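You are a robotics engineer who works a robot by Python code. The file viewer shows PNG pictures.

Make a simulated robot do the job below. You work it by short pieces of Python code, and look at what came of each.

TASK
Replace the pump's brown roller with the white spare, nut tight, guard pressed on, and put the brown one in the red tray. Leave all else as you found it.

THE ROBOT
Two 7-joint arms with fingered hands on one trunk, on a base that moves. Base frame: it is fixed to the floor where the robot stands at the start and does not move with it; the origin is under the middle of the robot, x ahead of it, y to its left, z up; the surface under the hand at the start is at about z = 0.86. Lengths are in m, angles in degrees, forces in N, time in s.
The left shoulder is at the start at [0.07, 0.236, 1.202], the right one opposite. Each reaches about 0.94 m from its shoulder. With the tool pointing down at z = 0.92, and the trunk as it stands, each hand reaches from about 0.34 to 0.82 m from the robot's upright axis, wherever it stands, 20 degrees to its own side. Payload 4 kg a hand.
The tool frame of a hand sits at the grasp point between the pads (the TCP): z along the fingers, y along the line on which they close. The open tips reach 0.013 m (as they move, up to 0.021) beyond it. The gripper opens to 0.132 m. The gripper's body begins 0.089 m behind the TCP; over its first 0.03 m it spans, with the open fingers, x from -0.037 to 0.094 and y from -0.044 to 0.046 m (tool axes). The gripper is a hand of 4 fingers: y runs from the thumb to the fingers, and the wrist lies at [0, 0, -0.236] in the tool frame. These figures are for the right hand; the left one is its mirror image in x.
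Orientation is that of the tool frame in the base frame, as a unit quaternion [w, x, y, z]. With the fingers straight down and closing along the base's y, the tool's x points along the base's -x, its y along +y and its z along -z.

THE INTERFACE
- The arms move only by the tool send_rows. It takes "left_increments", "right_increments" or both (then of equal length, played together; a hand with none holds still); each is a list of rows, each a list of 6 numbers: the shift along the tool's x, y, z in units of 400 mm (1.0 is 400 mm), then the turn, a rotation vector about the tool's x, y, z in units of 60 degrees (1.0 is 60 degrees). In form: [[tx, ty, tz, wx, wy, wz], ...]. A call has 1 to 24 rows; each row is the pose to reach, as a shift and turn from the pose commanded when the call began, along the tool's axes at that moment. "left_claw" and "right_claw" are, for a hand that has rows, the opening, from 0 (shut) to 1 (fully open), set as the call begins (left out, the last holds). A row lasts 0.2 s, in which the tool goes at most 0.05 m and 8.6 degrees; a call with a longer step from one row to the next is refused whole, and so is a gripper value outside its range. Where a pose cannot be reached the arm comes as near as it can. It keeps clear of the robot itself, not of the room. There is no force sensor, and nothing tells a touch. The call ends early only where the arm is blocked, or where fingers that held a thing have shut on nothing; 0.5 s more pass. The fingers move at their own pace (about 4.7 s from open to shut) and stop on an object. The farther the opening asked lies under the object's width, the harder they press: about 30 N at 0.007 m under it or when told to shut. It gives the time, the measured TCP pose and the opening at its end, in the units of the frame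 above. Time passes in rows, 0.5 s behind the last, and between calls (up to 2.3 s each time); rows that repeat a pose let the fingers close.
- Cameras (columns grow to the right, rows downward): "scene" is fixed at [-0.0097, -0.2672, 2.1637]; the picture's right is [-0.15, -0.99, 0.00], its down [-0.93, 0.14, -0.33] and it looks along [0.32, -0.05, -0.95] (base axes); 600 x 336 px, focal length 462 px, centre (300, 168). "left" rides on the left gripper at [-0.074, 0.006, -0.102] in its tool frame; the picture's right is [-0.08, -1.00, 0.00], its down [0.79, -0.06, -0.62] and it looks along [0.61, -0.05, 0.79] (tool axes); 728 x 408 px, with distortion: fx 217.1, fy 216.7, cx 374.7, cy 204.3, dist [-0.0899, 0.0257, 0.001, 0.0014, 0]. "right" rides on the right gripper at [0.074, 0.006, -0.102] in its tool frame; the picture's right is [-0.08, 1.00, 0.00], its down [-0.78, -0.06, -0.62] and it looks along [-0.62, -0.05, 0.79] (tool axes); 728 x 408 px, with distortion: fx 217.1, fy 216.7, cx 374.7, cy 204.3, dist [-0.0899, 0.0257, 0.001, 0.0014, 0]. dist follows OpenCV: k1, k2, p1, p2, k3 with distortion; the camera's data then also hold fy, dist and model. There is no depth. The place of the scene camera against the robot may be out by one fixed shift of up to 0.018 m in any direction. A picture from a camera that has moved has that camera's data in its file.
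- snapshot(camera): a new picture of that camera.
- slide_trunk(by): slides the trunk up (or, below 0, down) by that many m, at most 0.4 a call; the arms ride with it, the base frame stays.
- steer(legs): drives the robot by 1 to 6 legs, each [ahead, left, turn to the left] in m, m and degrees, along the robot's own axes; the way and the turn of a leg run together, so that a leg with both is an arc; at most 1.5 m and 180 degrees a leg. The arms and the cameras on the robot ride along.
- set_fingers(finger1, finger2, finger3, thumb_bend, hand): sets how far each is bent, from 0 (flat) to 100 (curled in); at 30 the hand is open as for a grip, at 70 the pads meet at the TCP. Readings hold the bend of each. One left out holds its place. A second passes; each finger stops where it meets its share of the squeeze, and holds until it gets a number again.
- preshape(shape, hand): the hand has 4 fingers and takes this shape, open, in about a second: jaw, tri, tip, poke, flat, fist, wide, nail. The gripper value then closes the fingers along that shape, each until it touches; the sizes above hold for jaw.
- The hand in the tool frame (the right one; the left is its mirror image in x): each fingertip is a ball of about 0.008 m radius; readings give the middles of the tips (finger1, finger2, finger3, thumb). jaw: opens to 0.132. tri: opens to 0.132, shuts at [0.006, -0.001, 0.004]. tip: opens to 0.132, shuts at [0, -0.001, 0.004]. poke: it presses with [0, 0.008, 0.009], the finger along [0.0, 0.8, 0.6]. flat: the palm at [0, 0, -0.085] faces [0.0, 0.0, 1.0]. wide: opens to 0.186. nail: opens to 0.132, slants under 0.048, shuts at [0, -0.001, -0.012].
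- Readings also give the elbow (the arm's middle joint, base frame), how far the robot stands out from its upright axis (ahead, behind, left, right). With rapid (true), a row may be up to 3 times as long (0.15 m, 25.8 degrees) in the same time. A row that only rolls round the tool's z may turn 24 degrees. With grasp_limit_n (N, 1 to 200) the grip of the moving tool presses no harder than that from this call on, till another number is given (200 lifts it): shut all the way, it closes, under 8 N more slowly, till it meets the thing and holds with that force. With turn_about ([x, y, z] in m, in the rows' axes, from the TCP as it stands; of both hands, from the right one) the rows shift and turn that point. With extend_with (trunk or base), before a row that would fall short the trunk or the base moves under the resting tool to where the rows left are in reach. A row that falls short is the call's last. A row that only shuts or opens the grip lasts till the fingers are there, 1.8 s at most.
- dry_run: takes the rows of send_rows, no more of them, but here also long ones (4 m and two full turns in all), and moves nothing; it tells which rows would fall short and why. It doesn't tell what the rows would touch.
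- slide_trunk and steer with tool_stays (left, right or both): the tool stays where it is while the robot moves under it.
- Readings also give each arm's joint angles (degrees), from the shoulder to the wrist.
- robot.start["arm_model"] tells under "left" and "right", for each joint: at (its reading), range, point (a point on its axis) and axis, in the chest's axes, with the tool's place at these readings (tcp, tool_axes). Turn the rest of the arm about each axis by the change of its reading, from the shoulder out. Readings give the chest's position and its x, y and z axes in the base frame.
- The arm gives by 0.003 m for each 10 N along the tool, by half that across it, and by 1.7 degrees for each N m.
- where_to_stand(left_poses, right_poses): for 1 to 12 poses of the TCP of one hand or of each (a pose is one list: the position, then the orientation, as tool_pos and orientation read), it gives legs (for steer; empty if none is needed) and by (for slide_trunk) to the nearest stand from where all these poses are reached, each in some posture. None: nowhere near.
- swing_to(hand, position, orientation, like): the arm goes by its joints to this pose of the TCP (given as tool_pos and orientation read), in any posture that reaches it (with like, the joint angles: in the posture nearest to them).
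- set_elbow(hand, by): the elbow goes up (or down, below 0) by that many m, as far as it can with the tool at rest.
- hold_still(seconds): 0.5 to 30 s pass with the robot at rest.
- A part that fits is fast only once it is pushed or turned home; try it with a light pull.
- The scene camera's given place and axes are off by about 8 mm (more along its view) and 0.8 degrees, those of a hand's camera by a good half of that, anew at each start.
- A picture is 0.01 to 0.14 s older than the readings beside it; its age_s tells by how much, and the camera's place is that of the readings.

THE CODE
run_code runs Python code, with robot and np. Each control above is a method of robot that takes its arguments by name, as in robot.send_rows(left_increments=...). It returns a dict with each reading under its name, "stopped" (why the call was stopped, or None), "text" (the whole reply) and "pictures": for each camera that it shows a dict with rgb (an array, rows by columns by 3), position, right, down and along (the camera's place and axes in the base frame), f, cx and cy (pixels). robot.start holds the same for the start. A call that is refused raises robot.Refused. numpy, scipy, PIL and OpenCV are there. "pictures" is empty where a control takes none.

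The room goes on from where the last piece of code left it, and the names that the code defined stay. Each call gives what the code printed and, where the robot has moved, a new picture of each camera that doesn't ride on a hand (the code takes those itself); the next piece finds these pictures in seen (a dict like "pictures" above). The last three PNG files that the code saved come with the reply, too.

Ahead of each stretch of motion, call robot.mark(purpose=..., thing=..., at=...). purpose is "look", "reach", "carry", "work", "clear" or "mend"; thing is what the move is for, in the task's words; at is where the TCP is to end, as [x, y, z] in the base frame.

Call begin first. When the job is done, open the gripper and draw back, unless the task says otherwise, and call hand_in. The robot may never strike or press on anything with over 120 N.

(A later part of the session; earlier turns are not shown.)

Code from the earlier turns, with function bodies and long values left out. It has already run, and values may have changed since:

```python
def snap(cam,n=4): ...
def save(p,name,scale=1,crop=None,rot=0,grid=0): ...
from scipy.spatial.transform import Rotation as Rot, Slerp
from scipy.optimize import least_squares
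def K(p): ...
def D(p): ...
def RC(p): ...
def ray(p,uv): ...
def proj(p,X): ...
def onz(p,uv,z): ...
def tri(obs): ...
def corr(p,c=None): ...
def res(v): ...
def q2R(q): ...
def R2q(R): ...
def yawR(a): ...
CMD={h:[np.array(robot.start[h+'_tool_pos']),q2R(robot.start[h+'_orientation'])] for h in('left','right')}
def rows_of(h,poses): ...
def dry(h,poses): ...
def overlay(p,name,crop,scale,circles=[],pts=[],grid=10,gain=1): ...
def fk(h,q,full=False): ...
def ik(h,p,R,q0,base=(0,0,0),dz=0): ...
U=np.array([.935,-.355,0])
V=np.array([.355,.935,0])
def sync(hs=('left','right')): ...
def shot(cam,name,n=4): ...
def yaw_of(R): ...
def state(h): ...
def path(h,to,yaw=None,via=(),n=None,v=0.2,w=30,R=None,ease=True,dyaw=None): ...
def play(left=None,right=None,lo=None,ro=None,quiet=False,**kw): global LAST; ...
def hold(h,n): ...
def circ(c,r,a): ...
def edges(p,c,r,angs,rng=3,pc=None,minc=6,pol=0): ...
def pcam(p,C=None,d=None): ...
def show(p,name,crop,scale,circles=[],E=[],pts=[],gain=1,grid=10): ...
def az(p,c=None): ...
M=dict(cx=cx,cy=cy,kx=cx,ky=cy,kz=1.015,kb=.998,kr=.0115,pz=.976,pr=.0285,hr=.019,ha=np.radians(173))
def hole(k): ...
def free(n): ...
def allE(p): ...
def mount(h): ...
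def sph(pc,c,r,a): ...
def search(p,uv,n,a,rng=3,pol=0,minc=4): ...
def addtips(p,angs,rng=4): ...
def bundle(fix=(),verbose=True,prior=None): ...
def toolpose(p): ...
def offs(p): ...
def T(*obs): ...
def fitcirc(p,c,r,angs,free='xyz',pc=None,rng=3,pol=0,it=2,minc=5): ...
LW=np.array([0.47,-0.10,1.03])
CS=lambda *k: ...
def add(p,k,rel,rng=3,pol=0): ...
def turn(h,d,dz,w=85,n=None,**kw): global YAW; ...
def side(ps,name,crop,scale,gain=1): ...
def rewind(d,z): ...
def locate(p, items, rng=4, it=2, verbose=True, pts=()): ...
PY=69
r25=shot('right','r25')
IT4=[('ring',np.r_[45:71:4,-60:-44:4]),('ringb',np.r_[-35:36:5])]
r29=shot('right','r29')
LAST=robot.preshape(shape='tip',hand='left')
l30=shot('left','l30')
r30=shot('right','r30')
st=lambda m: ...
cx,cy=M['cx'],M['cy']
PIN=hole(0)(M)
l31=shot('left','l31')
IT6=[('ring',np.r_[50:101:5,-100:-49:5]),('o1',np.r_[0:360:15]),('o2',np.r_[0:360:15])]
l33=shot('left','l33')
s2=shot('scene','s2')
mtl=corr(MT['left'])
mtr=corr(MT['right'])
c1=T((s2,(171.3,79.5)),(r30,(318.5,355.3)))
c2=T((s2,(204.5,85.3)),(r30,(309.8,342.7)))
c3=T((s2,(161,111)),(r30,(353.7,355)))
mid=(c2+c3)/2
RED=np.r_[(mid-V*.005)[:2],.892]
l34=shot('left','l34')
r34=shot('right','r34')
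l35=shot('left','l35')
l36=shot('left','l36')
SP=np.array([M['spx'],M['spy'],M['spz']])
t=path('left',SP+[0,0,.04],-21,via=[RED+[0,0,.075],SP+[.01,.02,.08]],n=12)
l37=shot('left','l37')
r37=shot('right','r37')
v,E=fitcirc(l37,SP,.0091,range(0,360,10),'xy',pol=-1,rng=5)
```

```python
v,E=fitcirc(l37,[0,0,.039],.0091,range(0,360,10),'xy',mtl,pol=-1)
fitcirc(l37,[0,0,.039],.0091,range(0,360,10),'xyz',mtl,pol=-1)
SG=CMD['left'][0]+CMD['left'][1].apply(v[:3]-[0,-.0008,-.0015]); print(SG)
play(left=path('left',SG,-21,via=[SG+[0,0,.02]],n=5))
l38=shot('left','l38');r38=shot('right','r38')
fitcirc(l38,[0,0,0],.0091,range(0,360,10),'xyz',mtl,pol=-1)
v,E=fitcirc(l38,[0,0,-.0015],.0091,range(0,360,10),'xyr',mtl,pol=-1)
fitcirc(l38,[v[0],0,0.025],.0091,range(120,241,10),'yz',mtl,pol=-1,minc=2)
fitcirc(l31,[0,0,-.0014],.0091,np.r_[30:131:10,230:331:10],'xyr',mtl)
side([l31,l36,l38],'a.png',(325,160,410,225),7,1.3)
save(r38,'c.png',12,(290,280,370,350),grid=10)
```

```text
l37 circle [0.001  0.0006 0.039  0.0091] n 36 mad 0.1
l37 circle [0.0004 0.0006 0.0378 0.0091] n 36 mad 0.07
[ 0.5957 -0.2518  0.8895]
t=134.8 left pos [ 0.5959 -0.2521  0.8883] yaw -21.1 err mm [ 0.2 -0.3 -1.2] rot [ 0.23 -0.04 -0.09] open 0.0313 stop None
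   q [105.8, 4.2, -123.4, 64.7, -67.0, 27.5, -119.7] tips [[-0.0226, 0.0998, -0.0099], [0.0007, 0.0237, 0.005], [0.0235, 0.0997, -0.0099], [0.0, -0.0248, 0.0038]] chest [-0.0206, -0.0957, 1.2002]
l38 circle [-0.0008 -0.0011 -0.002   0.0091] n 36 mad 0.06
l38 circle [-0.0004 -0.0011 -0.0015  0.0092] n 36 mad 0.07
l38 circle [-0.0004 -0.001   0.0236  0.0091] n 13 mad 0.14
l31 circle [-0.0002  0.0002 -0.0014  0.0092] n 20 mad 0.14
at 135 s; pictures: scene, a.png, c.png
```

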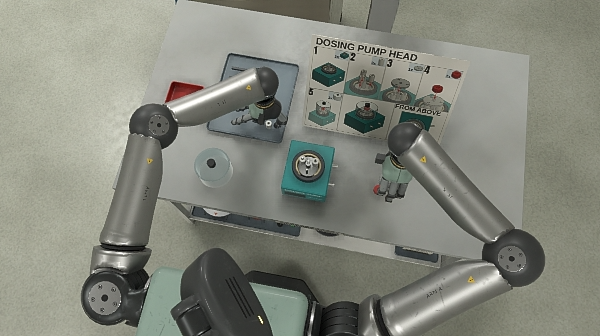

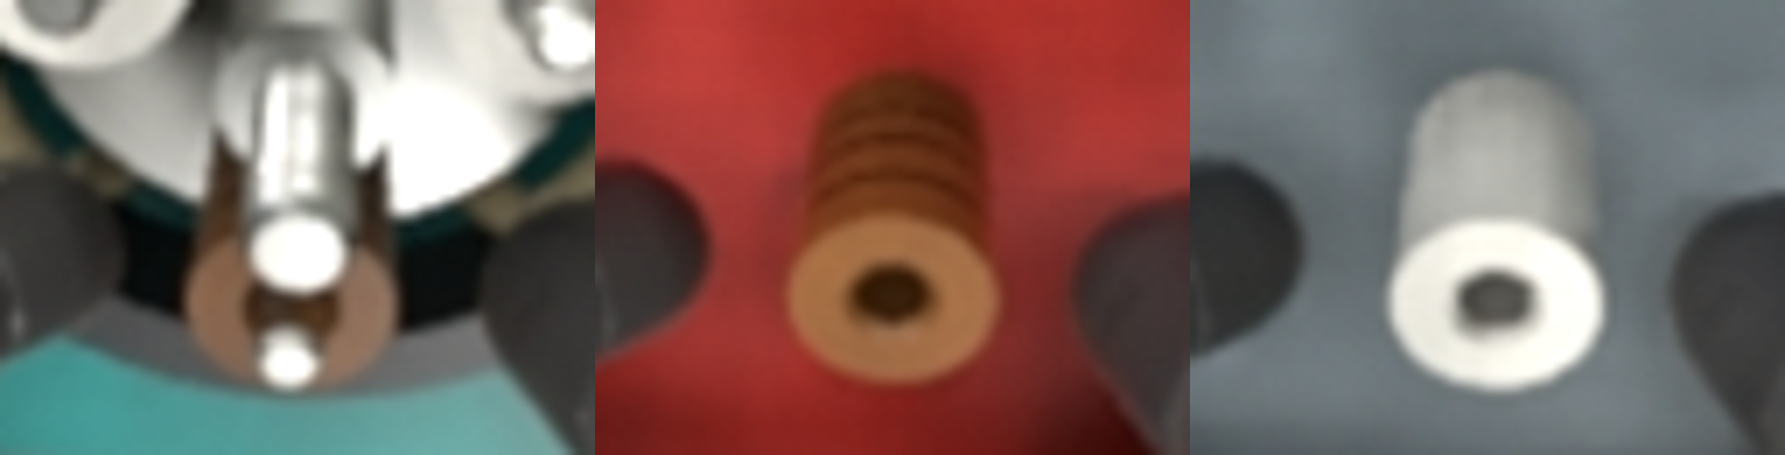

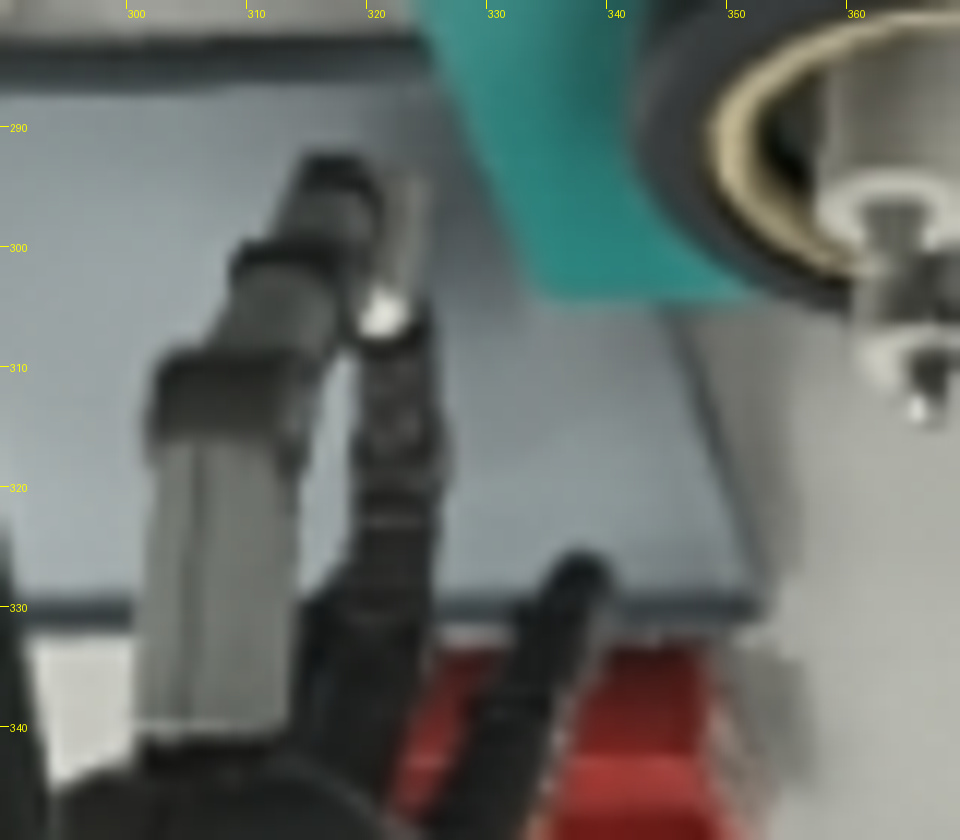

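```python
play(left=hold('left',1),lo=0.0,grasp_limit_n=10)
l39=shot('left','l39')
v,E=fitcirc(l39,[0,0,-.0015],.0091,range(0,360,10),'xyz',mtl,pol=-1)
fitcirc(l39,[v[0],0,0.0236],.0091,range(120,241,10),'xy',mtl,pol=-1,minc=2)
assert .010<LAST['left_opening']<.02 and np.abs(v[:2]).max()<.003
robot.mark(purpose='carry',thing="the white spare roller",at=[PIN[0],PIN[1],.9655])
H=np.array([PIN[0],PIN[1],1.006])-CMD['left'][1].apply([0,-.001,0])
t=path('left',H,-21,via=[SG+[0,0,.07],[.53,-.26,1.035],H+[0,.01,.03]],n=15)
print(dry('left',t))
play(left=t)
l40=shot('left','l40',8);r40=shot('right','r40',8)
locate(l40,IT6)
v,E=fitcirc(l40,[0,0,-.0015],.0091,range(0,360,10),'xyz',mtl,pol=-1)
side([l38,l39,l40],'a.png',(325,150,410,225),7,1.3)
show(r40,'b.png',(350,280,420,350),14,[],gain=1.2)
```

```text
t=136.5 left pos [ 0.596  -0.2523  0.8888] yaw -21.1 err mm [ 0.3 -0.5 -0.7] rot [ 0.2  -0.15 -0.09] open 0.014 stop None
   q [105.8, 4.2, -123.3, 64.7, -66.9, 27.5, -119.7] tips [[-0.0235, 0.0903, -0.0022], [0.0002, 0.0146, 0.0052], [0.0221, 0.0889, -0.0008], [-0.0003, -0.0156, 0.0025]] chest [-0.0207, -0.0957, 1.2002]
l39 circle [-0.0002 -0.0001 -0.0016  0.0091] n 36 mad 0.19
l39 circle [-0.0001 -0.0008  0.0236  0.0091] n 13 mad 0.11
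every row is in reach
left fingertips at the last pose, as now bent (base frame): [[0.456, -0.261, 1.007], [0.407, -0.323, 1.0], [0.412, -0.246, 1.006], [0.396, -0.351, 1.002]]
t=139.9 left pos [ 0.4007 -0.3348  1.0046] yaw -21.1 err mm [-0.8  2.2 -1.4] rot [-0.11  0.02 -0.09] open 0.014 stop None
   q [123.6, -3.6, -111.3, 89.3, -66.5, 33.6, -87.5] tips [[-0.0237, 0.08, 0.0045], [0.0002, 0.0146, 0.0052], [0.0225, 0.0779, 0.0043], [-0.0003, -0.0156, 0.0025]] chest [-0.0212, -0.0959, 1.2003]
l40 tool [ 0.4008 -0.3357  1.0051] off [-0.7  1.3 -0.9] [-0.14 -0.1  -0.11]
l40 circle [-0.0003 -0.0001 -0.0019  0.0091] n 35 mad 0.17
at 140 s; pictures: scene, a.png, b.png
```

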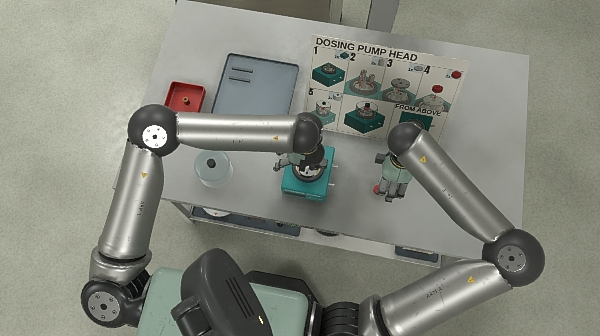

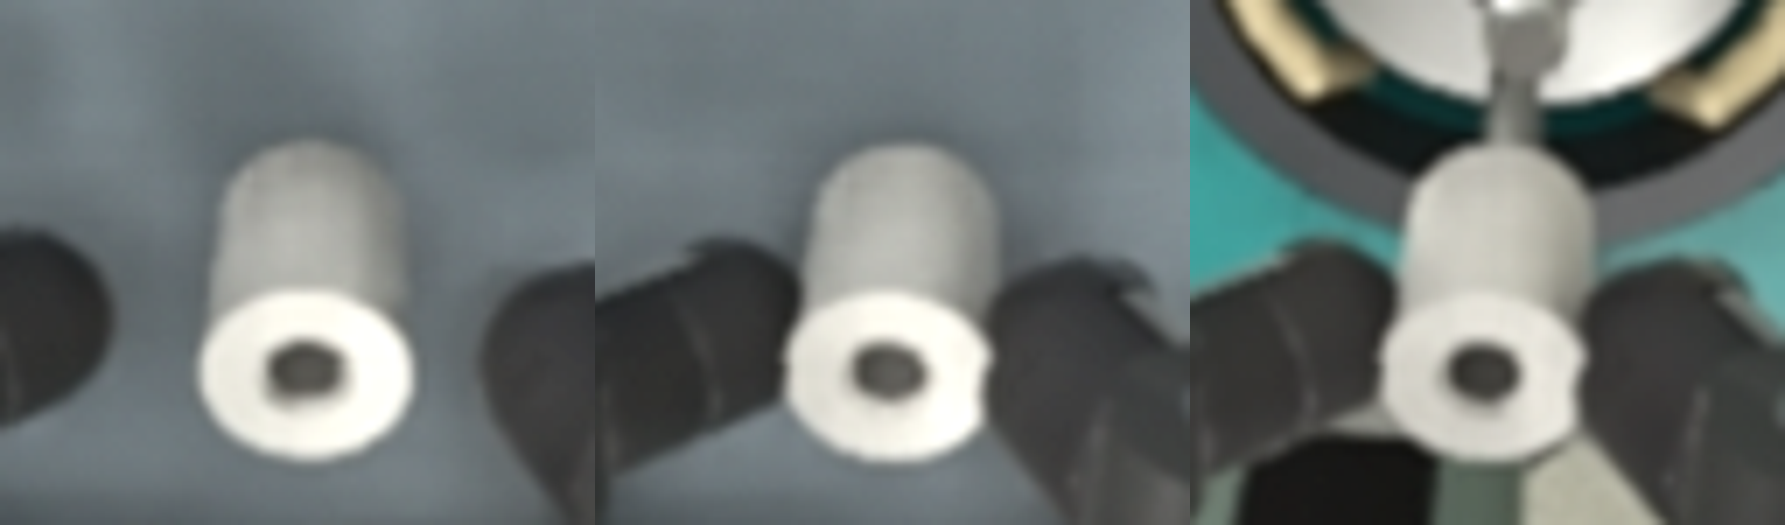

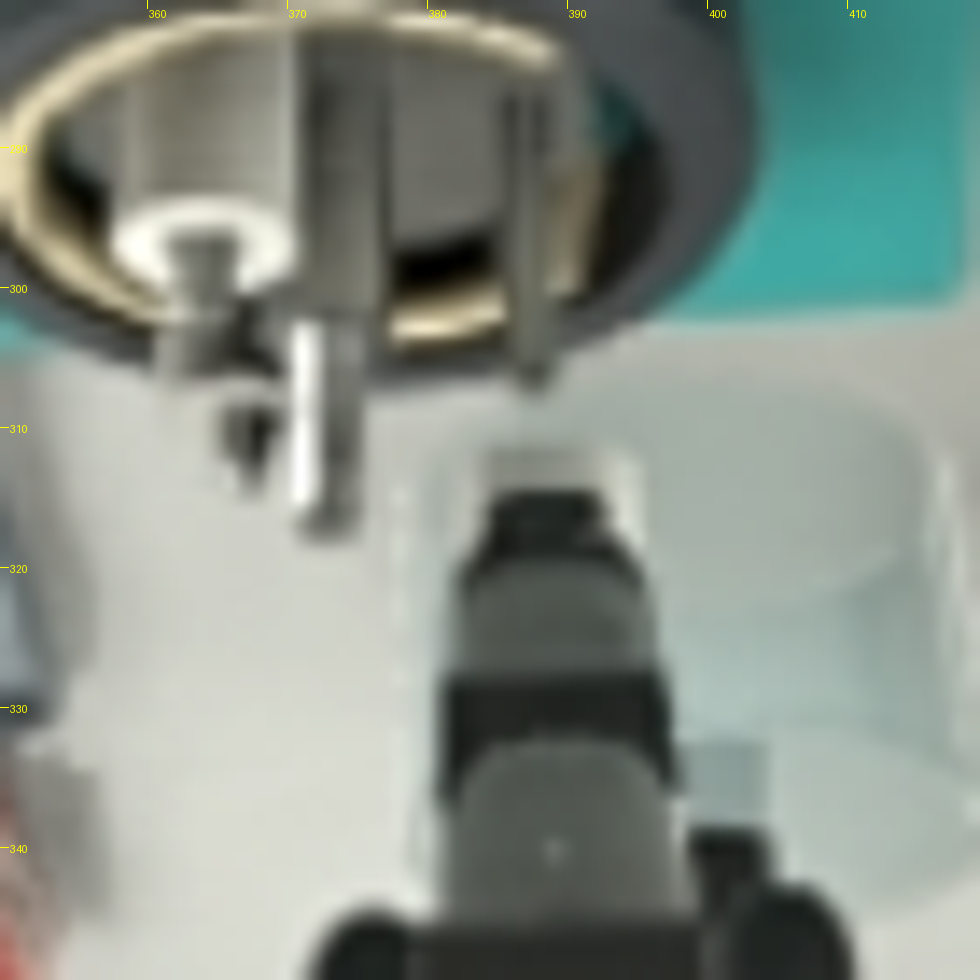

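```python
vt,E=fitcirc(l40,[0,0,-.0018],.0091,range(0,360,10),'xy',mtl,pol=-1)
vb,E=fitcirc(l40,[0,0,0.0233],.0091,range(110,251,7),'xy',mtl,pol=-1,minc=2)
a,R=toolpose(l40); B=a+R.apply(vb[:3]); print('bottom',B,'top',a+R.apply(vt[:3]),'pin',PIN, 'diff tool',R.inv().apply(PIN-B))
print('pin tip',onz(pcam(l31),(365.8,211.5),.9735),onz(pcam(l30),(365.9,175.3),.9735),onz(pcam(l33),(369.7,165.3),.9735))
locate(r40,[('ringb',np.r_[-70:71:7]),('ring',np.r_[95:131:6,-130:-94:6]),('o1',np.r_[-100:101:12])])
show(r40,'b.png',(365,290,405,330),24,[(B,.0091),(PIN,.002),(PIN-[0,0,.01],.003)],gain=1.2)
show(l40,'a.png',(340,140,400,200),16,[(B,.0091),(PIN,.002),(PIN-[0,0,.01],.003),(PIN-[0,0,.02],.003)],E,gain=1.2)
```

```text
l40 circle [-0.0002 -0.0001 -0.0018  0.0091] n 36 mad 0.19
l40 circle [-0.0005 -0.0009  0.0233  0.0091] n 21 mad 0.09
bottom [ 0.401  -0.3368  0.9818] top [ 0.4009 -0.3358  1.0069] pin [ 0.4011 -0.338   0.9732] diff tool [-0.0006 -0.001   0.0087]
pin tip [ 0.4009 -0.3379  0.9735] [ 0.4013 -0.3377  0.9735] [ 0.4006 -0.3381  0.9735]
r40 tool [ 0.322  -0.5458  1.0254] off [-0.   2.2  0.4] [-0.01  0.21  0.07]
at 140 s; pictures: b.png, a.png
```

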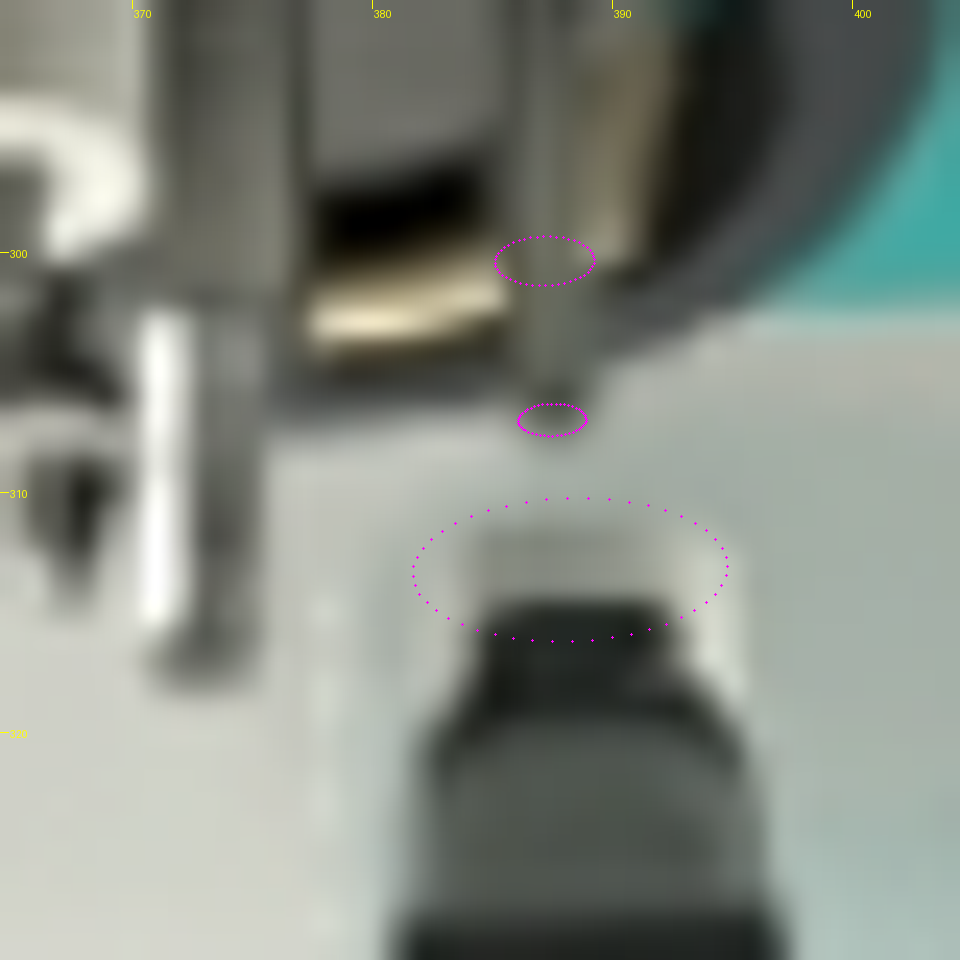

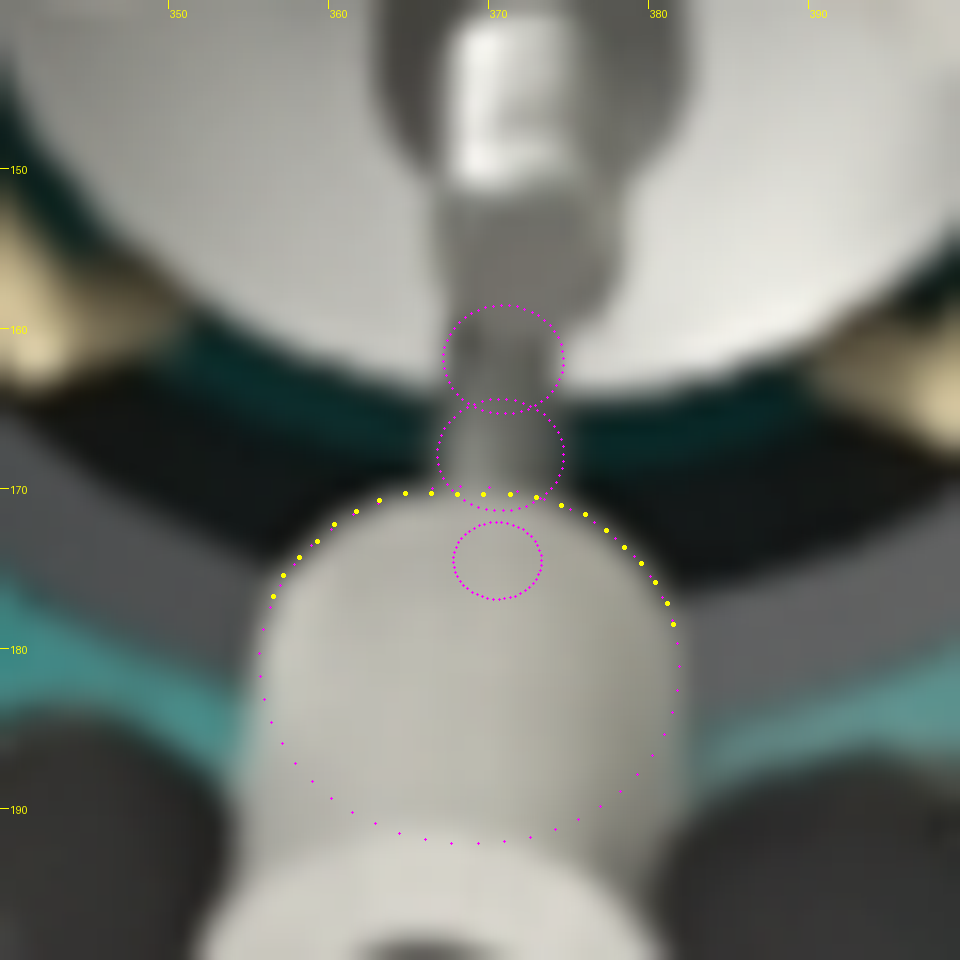

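```python
CMD['left']=[a,R]
Rt=Rot.from_rotvec(np.radians(1.8)*U)*yawR(-21)
print(Rt.apply(vb[:3]-vt[:3]))
PINC=np.array([.4010,-.3380,.9735])
W=lambda dz:PINC+[0,0,dz]-Rt.apply(vb[:3])
play(left=path('left',W(-.006),R=Rt,via=[W(.005)],n=6))
l41=shot('left','l41');r41=shot('right','r41')
locate(l41,IT6)
fitcirc(l41,[0,0,-.0018],.0091,range(0,360,10),'xy',mtl,pol=-1)
fitcirc(l41,[0,0,0.0233],.0091,range(110,251,7),'xy',mtl,pol=-1,minc=2)
show(l41,'a.png',(320,130,420,230),9,[],gain=1.2);show(r41,'b.png',(350,280,420,350),12,[],gain=1.2)
```

```text
[ 0.0003 -0.0001 -0.0251]
t=141.4 left pos [ 0.4011 -0.34    0.991 ] yaw -20.7 err mm [ 0.5 -2.3  0.2] rot [0.34 0.26 0.27] open 0.0141 stop None
   q [122.7, -6.4, -112.8, 86.9, -67.2, 34.0, -87.7] tips [[-0.0237, 0.08, 0.0045], [-0.001, 0.0156, 0.005], [0.0225, 0.0779, 0.0043], [-0.0003, -0.0156, 0.0025]] chest [-0.0209, -0.0955, 1.2009]
l41 tool [ 0.4011 -0.3385  0.9918] off [ 0.5 -0.8  1. ] [0.26 0.2  0.21]
l41 circle [-0.0004 -0.0001 -0.0018  0.0091] n 35 mad 0.18
l41 circle [-0.0001 -0.0006  0.0233  0.0091] n 14 mad 0.11
at 141 s; pictures: scene, a.png, b.png
```

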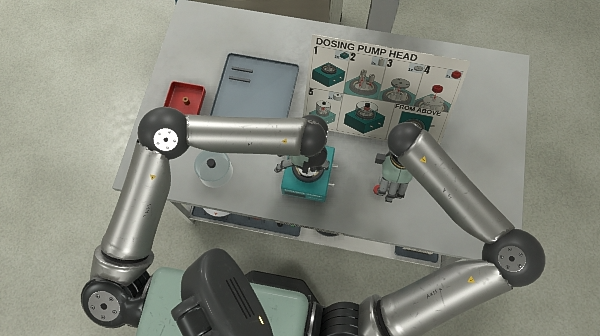

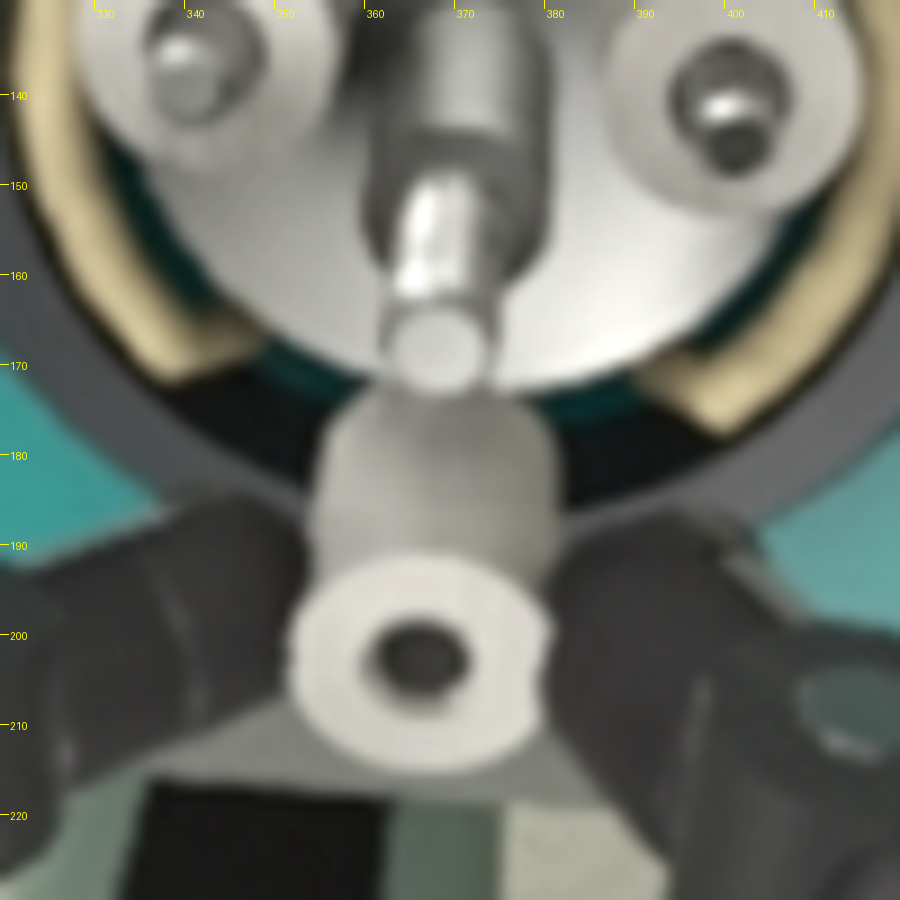

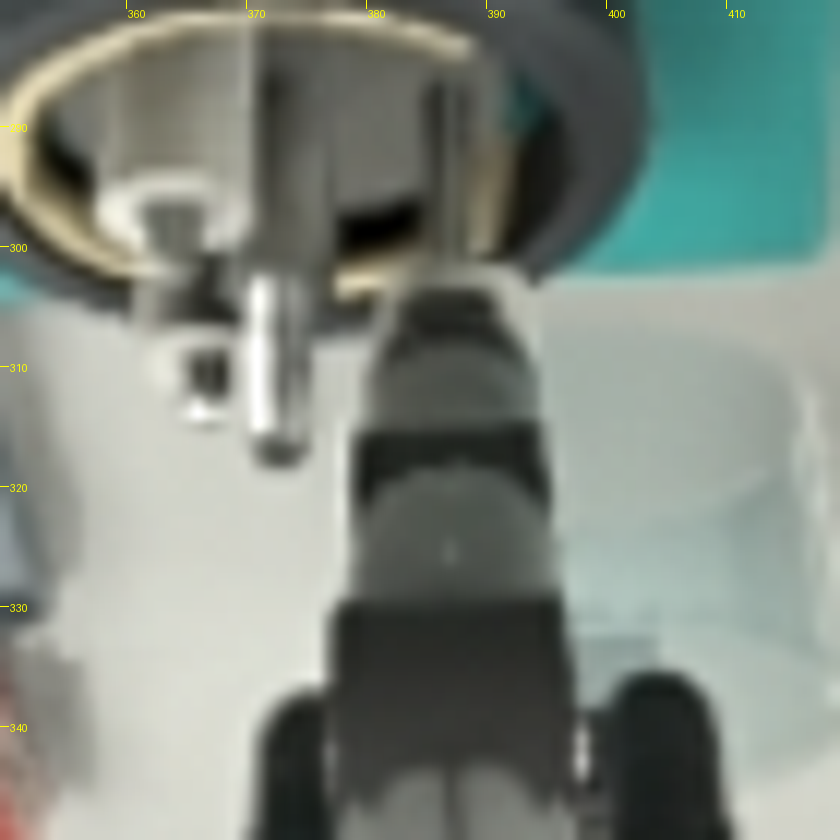

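```python
F=W(0)+[-.0003,.0006,0];F[2]=.9636
robot.mark(purpose='carry',thing="the white spare roller",at=list(F))
play(left=path('left',F,via=[np.r_[F[:2],.987]],n=7))
l42=shot('left','l42');r42=shot('right','r42')
locate(l42,IT6)
fitcirc(l42,[PINC[0],PINC[1],.9665],.0091,az(l42)+np.r_[40:71:10,110:141:10,220:251:10,290:321:10],'z',pol=-1)
show(l42,'a.png',(310,120,430,230),9,CS('o0','o1','o2'),gain=1.2)
```

```text
t=143.0 left pos [ 0.4012 -0.3371  0.9643] yaw -20.9 err mm [ 0.9 -0.   0.7] rot [0.21 0.17 0.14] open 0.0141 stop None
   q [120.0, -6.5, -113.9, 87.8, -65.7, 31.0, -86.7] tips [[-0.0237, 0.08, 0.0045], [0.0002, 0.0149, 0.0059], [0.0225, 0.0779, 0.0043], [-0.0003, -0.0156, 0.0025]] chest [-0.0207, -0.0954, 1.2009]
l42 tool [ 0.4008 -0.3374  0.9647] off [ 0.5 -0.4  1.1] [0.3  0.19 0.3 ]
l42 circle [ 0.401  -0.338   0.9668  0.0091] n 16 mad 0.45
at 143 s; pictures: scene, a.png
```

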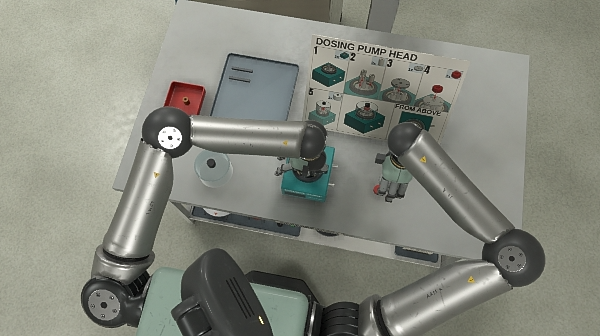

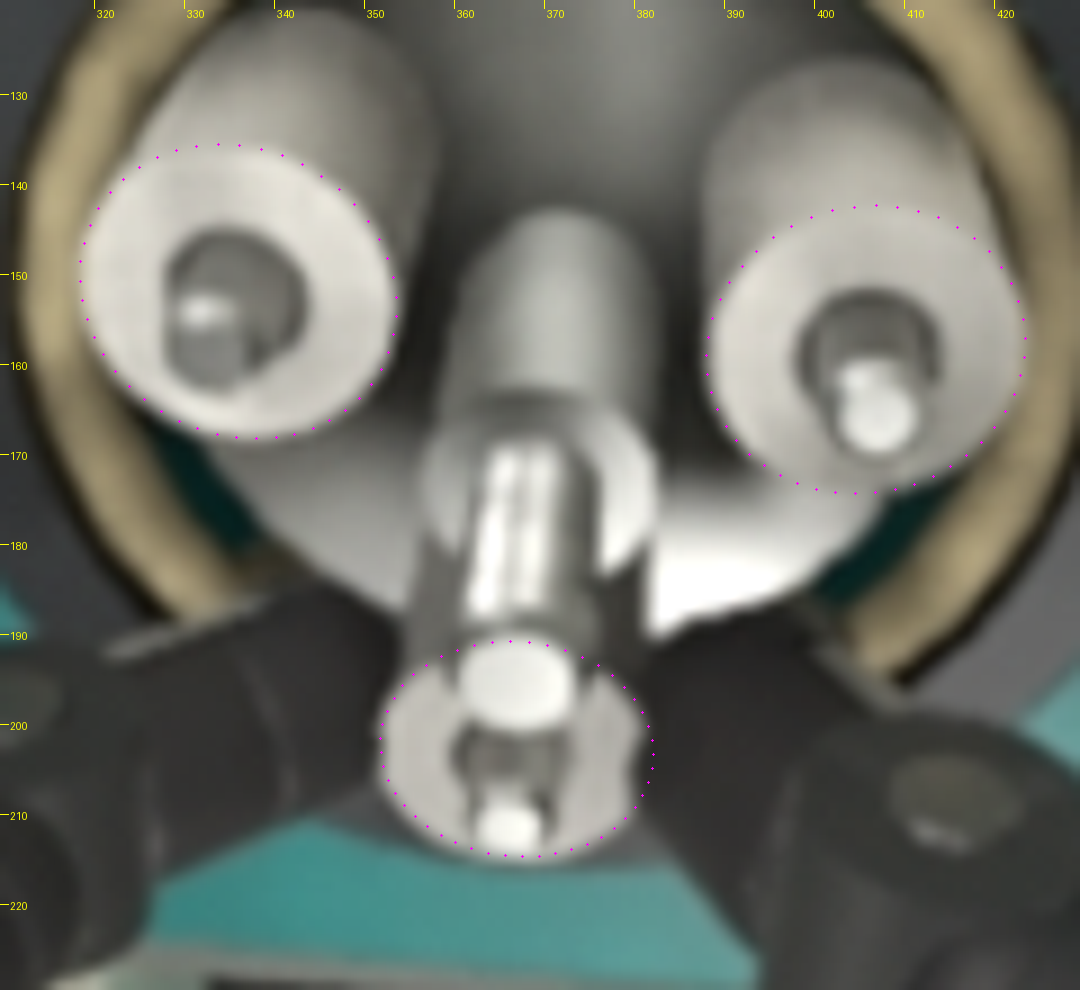

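```python
def platefit(p,v0,rim=np.r_[-100:11:6,100:251:6],holes=True):
    # v: centre xyz (tool), rotvec xyz (tool)
    pc=mtr; v=np.array(v0,float)
    cs=[((0,0),.0291,np.radians(rim))]+[((.0209*np.cos(a),.0209*np.sin(a)),.0034,np.radians(np.r_[0:360:20])) for a in np.radians([90,210,330])]+([((0,0),.0043,np.radians(np.r_[0:360:20]))] if holes else [])
    def P(v,c,r,a): return proj(pc,v[:3]+Rot.from_rotvec(v[3:6]).apply(circ((c[0],c[1],0),r,a)))
    v=np.r_[v,0]
    for it in range(3):
        EE=[]
        for i,(c,r,a) in enumerate(cs):
            r=r+(v[6] if i else 0);uv=P(v,c,r,a);t=P(v,c,r,a+1e-3)-uv;n=np.c_[t[:,1],-t[:,0]];n/=np.linalg.norm(n,axis=1)[:,None]
            EE.append(search(p,uv,n,a,2.5 if it==0 else 1.2,0,2))
        def f(v):
            o=[]
            for i,((c,r,a),E) in enumerate(zip(cs,EE)):
                if E: o+=list(np.sum((P(v,c,r+(v[6] if i else 0),np.array([e[0] for e in E]))-np.array([e[1] for e in E]))*np.array([e[2] for e in E]),1))
            return np.array(o)
        s=least_squares(f,v,x_scale=[.001]*3+[.02]*3+[.001],loss='cauchy',f_scale=.25);v=s.x
    print(p['name'],'plate',np.round(v[:3]*1000,2),np.round(np.degrees(v[3:6]),2),round(v[6]*1000,2),len(s.fun),np.median(np.abs(s.fun)))
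    return v[:6],[e for E in EE for e in E]
v0=[0,.0072,.001,0,0,0]
for p in(r29,r30,r42): vp,E=platefit(p,v0)
platefit(r25,[.0012,.0035,.001,0,0,0],holes=False)
show(r42,'c.png',(320,140,450,260),8,[],E)
robot.mark(purpose='clear',thing="the white spare roller",at=list(LW))
play(left=hold('left',1),lo=0.034)
l43=shot('left','l43');locate(l43,IT6)
fitcirc(l43,[PINC[0],PINC[1],.9665],.0091,az(l43)+np.r_[40:141:10,220:321:10],'xy',pol=-1)
assert LAST['left_opening']>.028
robot.mark(purpose='carry',thing="the plate over the rollers",at=[cx+.0067,cy-.0026,.974])
PH=np.array([cx,cy,1.002])-yawR(PY).apply(np.r_[0,vp[1],0])-[0,.001,0]
a=CMD['left'][0]
tl=path('left',LW,72,via=[a+[0,0,.06],a+[.02,.06,.075]],n=16)
tr=hold('right',5)+path('right',PH,PY,via=[PH+[-.005,-.015,.025]],n=13)
print(robot.dry_run(left_increments=rows_of('left',tl+[tl[-1]]*2),right_increments=rows_of('right',tr))['text'])
play(left=tl,right=tr,lo=0.042)
l44=shot('left','l44',8);r44=shot('right','r44',8)
EE=locate(r44,IT4+[('o1',np.r_[-100:61:12])]);vp,E=platefit(r44,vp)
locate(l44,[('ringb',np.r_[-70:71:7]),('ring',np.r_[95:131:6,-130:-94:6])])
show(r44,'a.png',(290,80,470,270),6,CS('ring','o0','o1','o2'),E,pts=[hole(k)(M) for k in range(3)])
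show(l44,'b.png',(330,260,430,350),11,CS('o0','o1','o2'),gain=1.3)
```

```text
r29 plate [-0.58  7.42  1.1 ] [ 0.98 -2.54 -0.69] 0.04 108 0.11454448853898344
r30 plate [-0.52  7.4   1.01] [ 1.1  -2.78 -0.53] 0.04 108 0.1068717194450911
r42 plate [-0.46  7.4   0.92] [ 1.07 -2.73 -0.56] 0.02 108 0.10227365900609094
r25 plate [1.51 3.47 0.63] [ 0.5   0.34 -0.23] 0.09 93 0.17976110242508217
t=144.7 left pos [ 0.4019 -0.3373  0.9639] yaw -20.7 err mm [ 1.6 -0.2  0.3] rot [0.34 0.26 0.27] open 0.033 stop None
   q [120.0, -6.5, -113.9, 87.7, -65.8, 31.0, -86.7] tips [[-0.0233, 0.101, -0.0102], [0.0, 0.0247, 0.0053], [0.0231, 0.1033, -0.0124], [0.0009, -0.0241, 0.0031]] chest [-0.0212, -0.0948, 1.2017]
l43 tool [ 0.4013 -0.3368  0.965 ] off [1.  0.3 1.4] [0.27 0.2  0.31]
l43 circle [ 0.4011 -0.3378  0.9665  0.0091] n 22 mad 0.18
every row is in reach
left fingertips at the last pose, as now bent (base frame): [[0.382, -0.047, 1.04], [0.447, -0.093, 1.025], [0.366, -0.091, 1.042], [0.495, -0.108, 1.027]]
right fingertips at the last pose, as now bent (base frame): [[0.389, -0.358, 0.995], [0.377, -0.328, 0.997], [0.404, -0.314, 0.995], [0.454, -0.358, 0.998]]
t=149.4 left pos [ 0.4706 -0.1003  1.0312] yaw 71.9 err mm [ 0.6 -0.3  1.2] rot [-0.34  0.46 -0.07] open 0.0411 stop None
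   q [133.8, 32.6, -120.0, 116.3, -69.9, 30.4, -8.5] tips [[-0.0233, 0.101, -0.0102], [-0.0013, 0.0289, 0.0053], [0.0231, 0.1033, -0.0124], [-0.0003, -0.0307, 0.004]] chest [-0.0206, -0.0929, 1.2006]
t=149.4 right pos [ 0.4277 -0.3486  1.003 ] yaw 69.2 err mm [0.1 0.6 1. ] rot [-0.06  0.09  0.22] open 0.0497 stop None
   q [124.3, 19.9, -116.0, 102.7, -70.0, 28.3, -8.6] tips [[0.0229, 0.0317, 0.0067], [-0.0002, 0.0538, 0.0054], [-0.0225, 0.0346, 0.0076], [0.0, -0.0284, 0.0043]] chest [-0.0206, -0.0929, 1.2006]
r44 tool [ 0.4271 -0.3476  1.002 ] off [-0.5  1.6 -0. ] [-0.08  0.15  0.14]
r44 plate [-0.56  7.44  1.07] [ 0.98 -2.5  -0.64] 0.02 107 0.11139869731525306
l44 tool [ 0.4706 -0.1016  1.0311] off [ 0.6 -1.6  1.1] [-0.24  0.38  0.06]
at 149 s; pictures: scene, c.png, a.png, b.png
```

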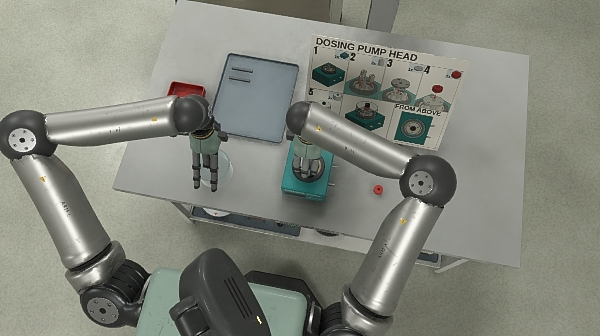

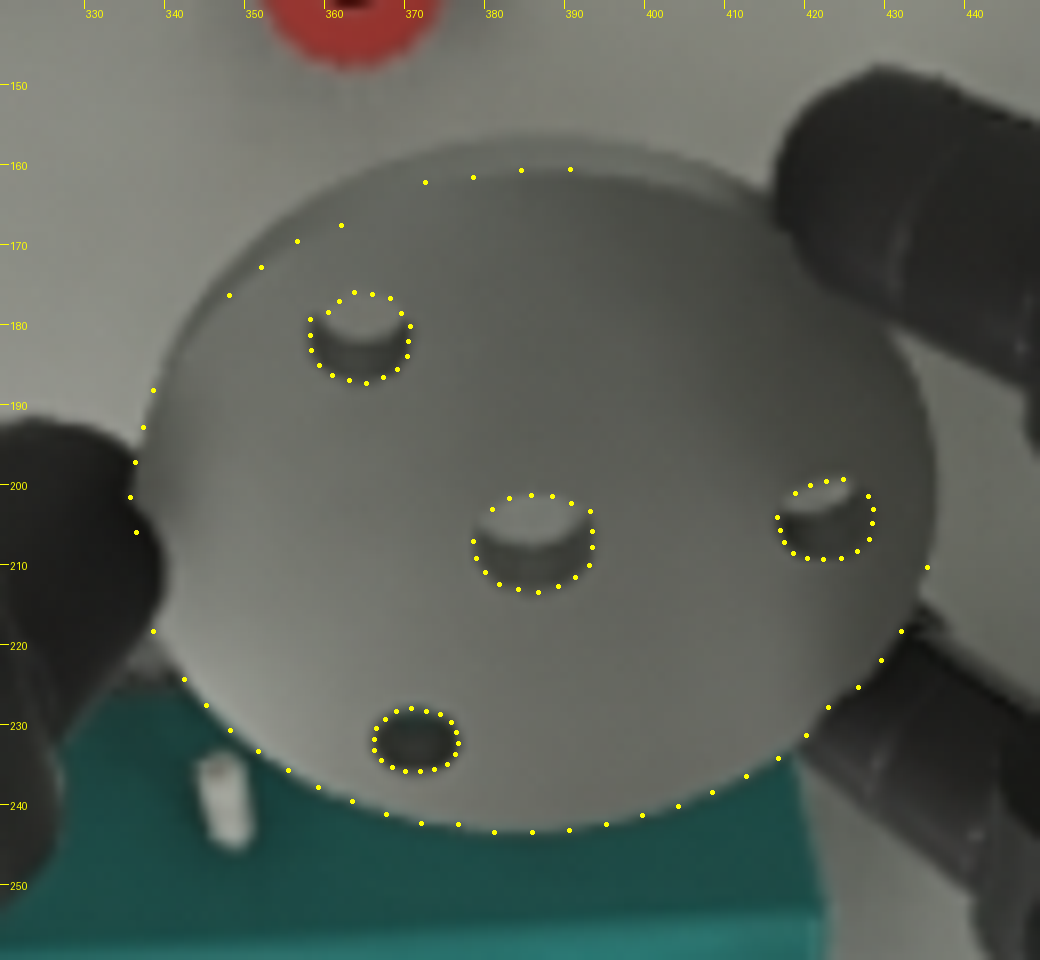

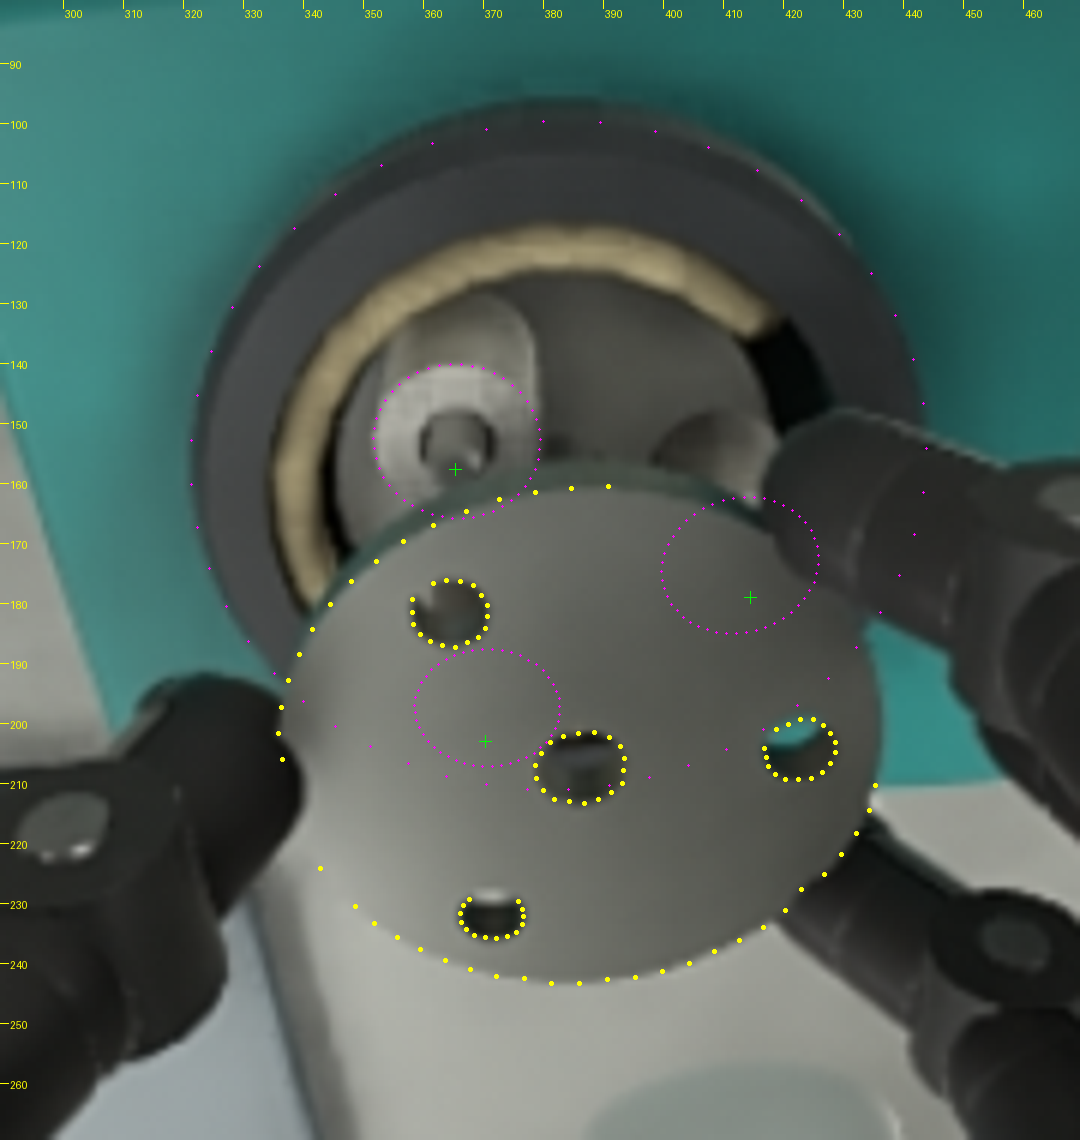

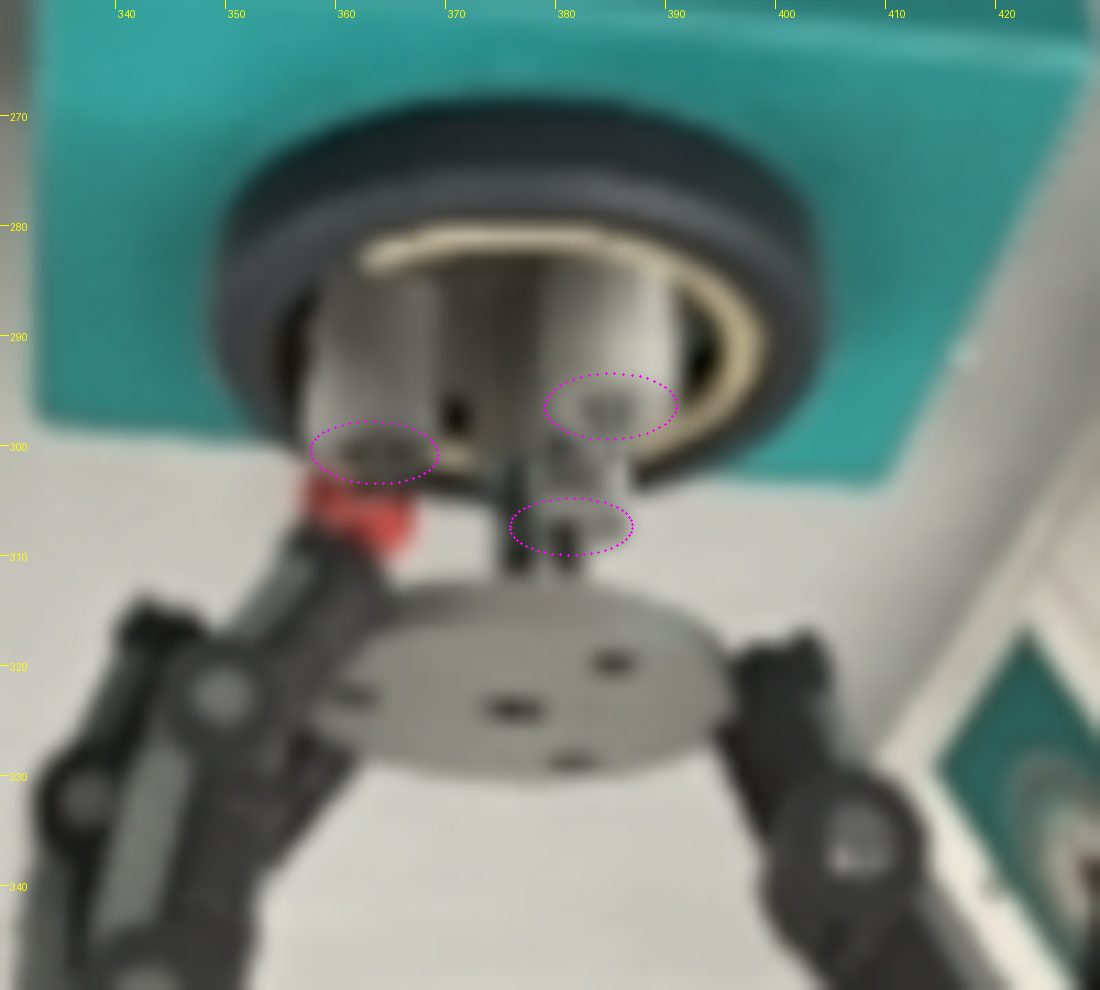

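```python
CMD['right']=list(toolpose(r44))
Rp=Rot.from_rotvec(np.radians([.75,-2.7,-.4]))
RT=yawR(PY)*Rp.inv(); pcn=np.array([-.0007,.00743,.0012])
WP=lambda z:np.array([cx,cy,z])-RT.apply(pcn)
print(WP(1.0),CMD['right'][0])
play(right=path('right',WP(.983),R=RT,via=[WP(.999)],n=7))
l45=shot('left','l45');r45=shot('right','r45',8)
EE=locate(r45,IT4);vp,E=platefit(r45,vp)
a,R=toolpose(r45);print('plate centre',a+R.apply(vp[:3]),cx,cy)
show(r45,'a.png',(310,110,460,260),7,CS('ring'),pts=[np.r_[hole(k)(M)[:2],(a+R.apply(vp[:3]))[2]] for k in range(3)])
show(l45,'b.png',(330,260,430,350),11,[],gain=1.3)
```

```text
[ 0.4274 -0.3489  1.0011] [ 0.4271 -0.3476  1.002 ]
t=151.1 right pos [ 0.4282 -0.3495  0.9855] yaw 68.7 err mm [ 0.8 -0.6  1.4] rot [ 0.17 -0.46  0.12] open 0.0496 stop None
   q [122.6, 17.8, -117.1, 101.6, -70.4, 27.0, -8.2] tips [[0.0229, 0.0317, 0.0067], [-0.0002, 0.0538, 0.0054], [-0.0225, 0.0346, 0.0076], [0.0, -0.0284, 0.0043]] chest [-0.0204, -0.0928, 1.2006]
r45 tool [ 0.4279 -0.349   0.9847] off [ 0.6 -0.1  0.6] [ 0.16 -0.51  0.07]
r45 plate [-0.55  7.54  0.98] [ 1.07 -2.45 -0.6 ] 0.01 105 0.1322713111748516
plate centre [ 0.4211 -0.3458  0.9838] 0.4206581038223567 -0.3455347211739395
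at 151 s; pictures: scene, a.png, b.png
```

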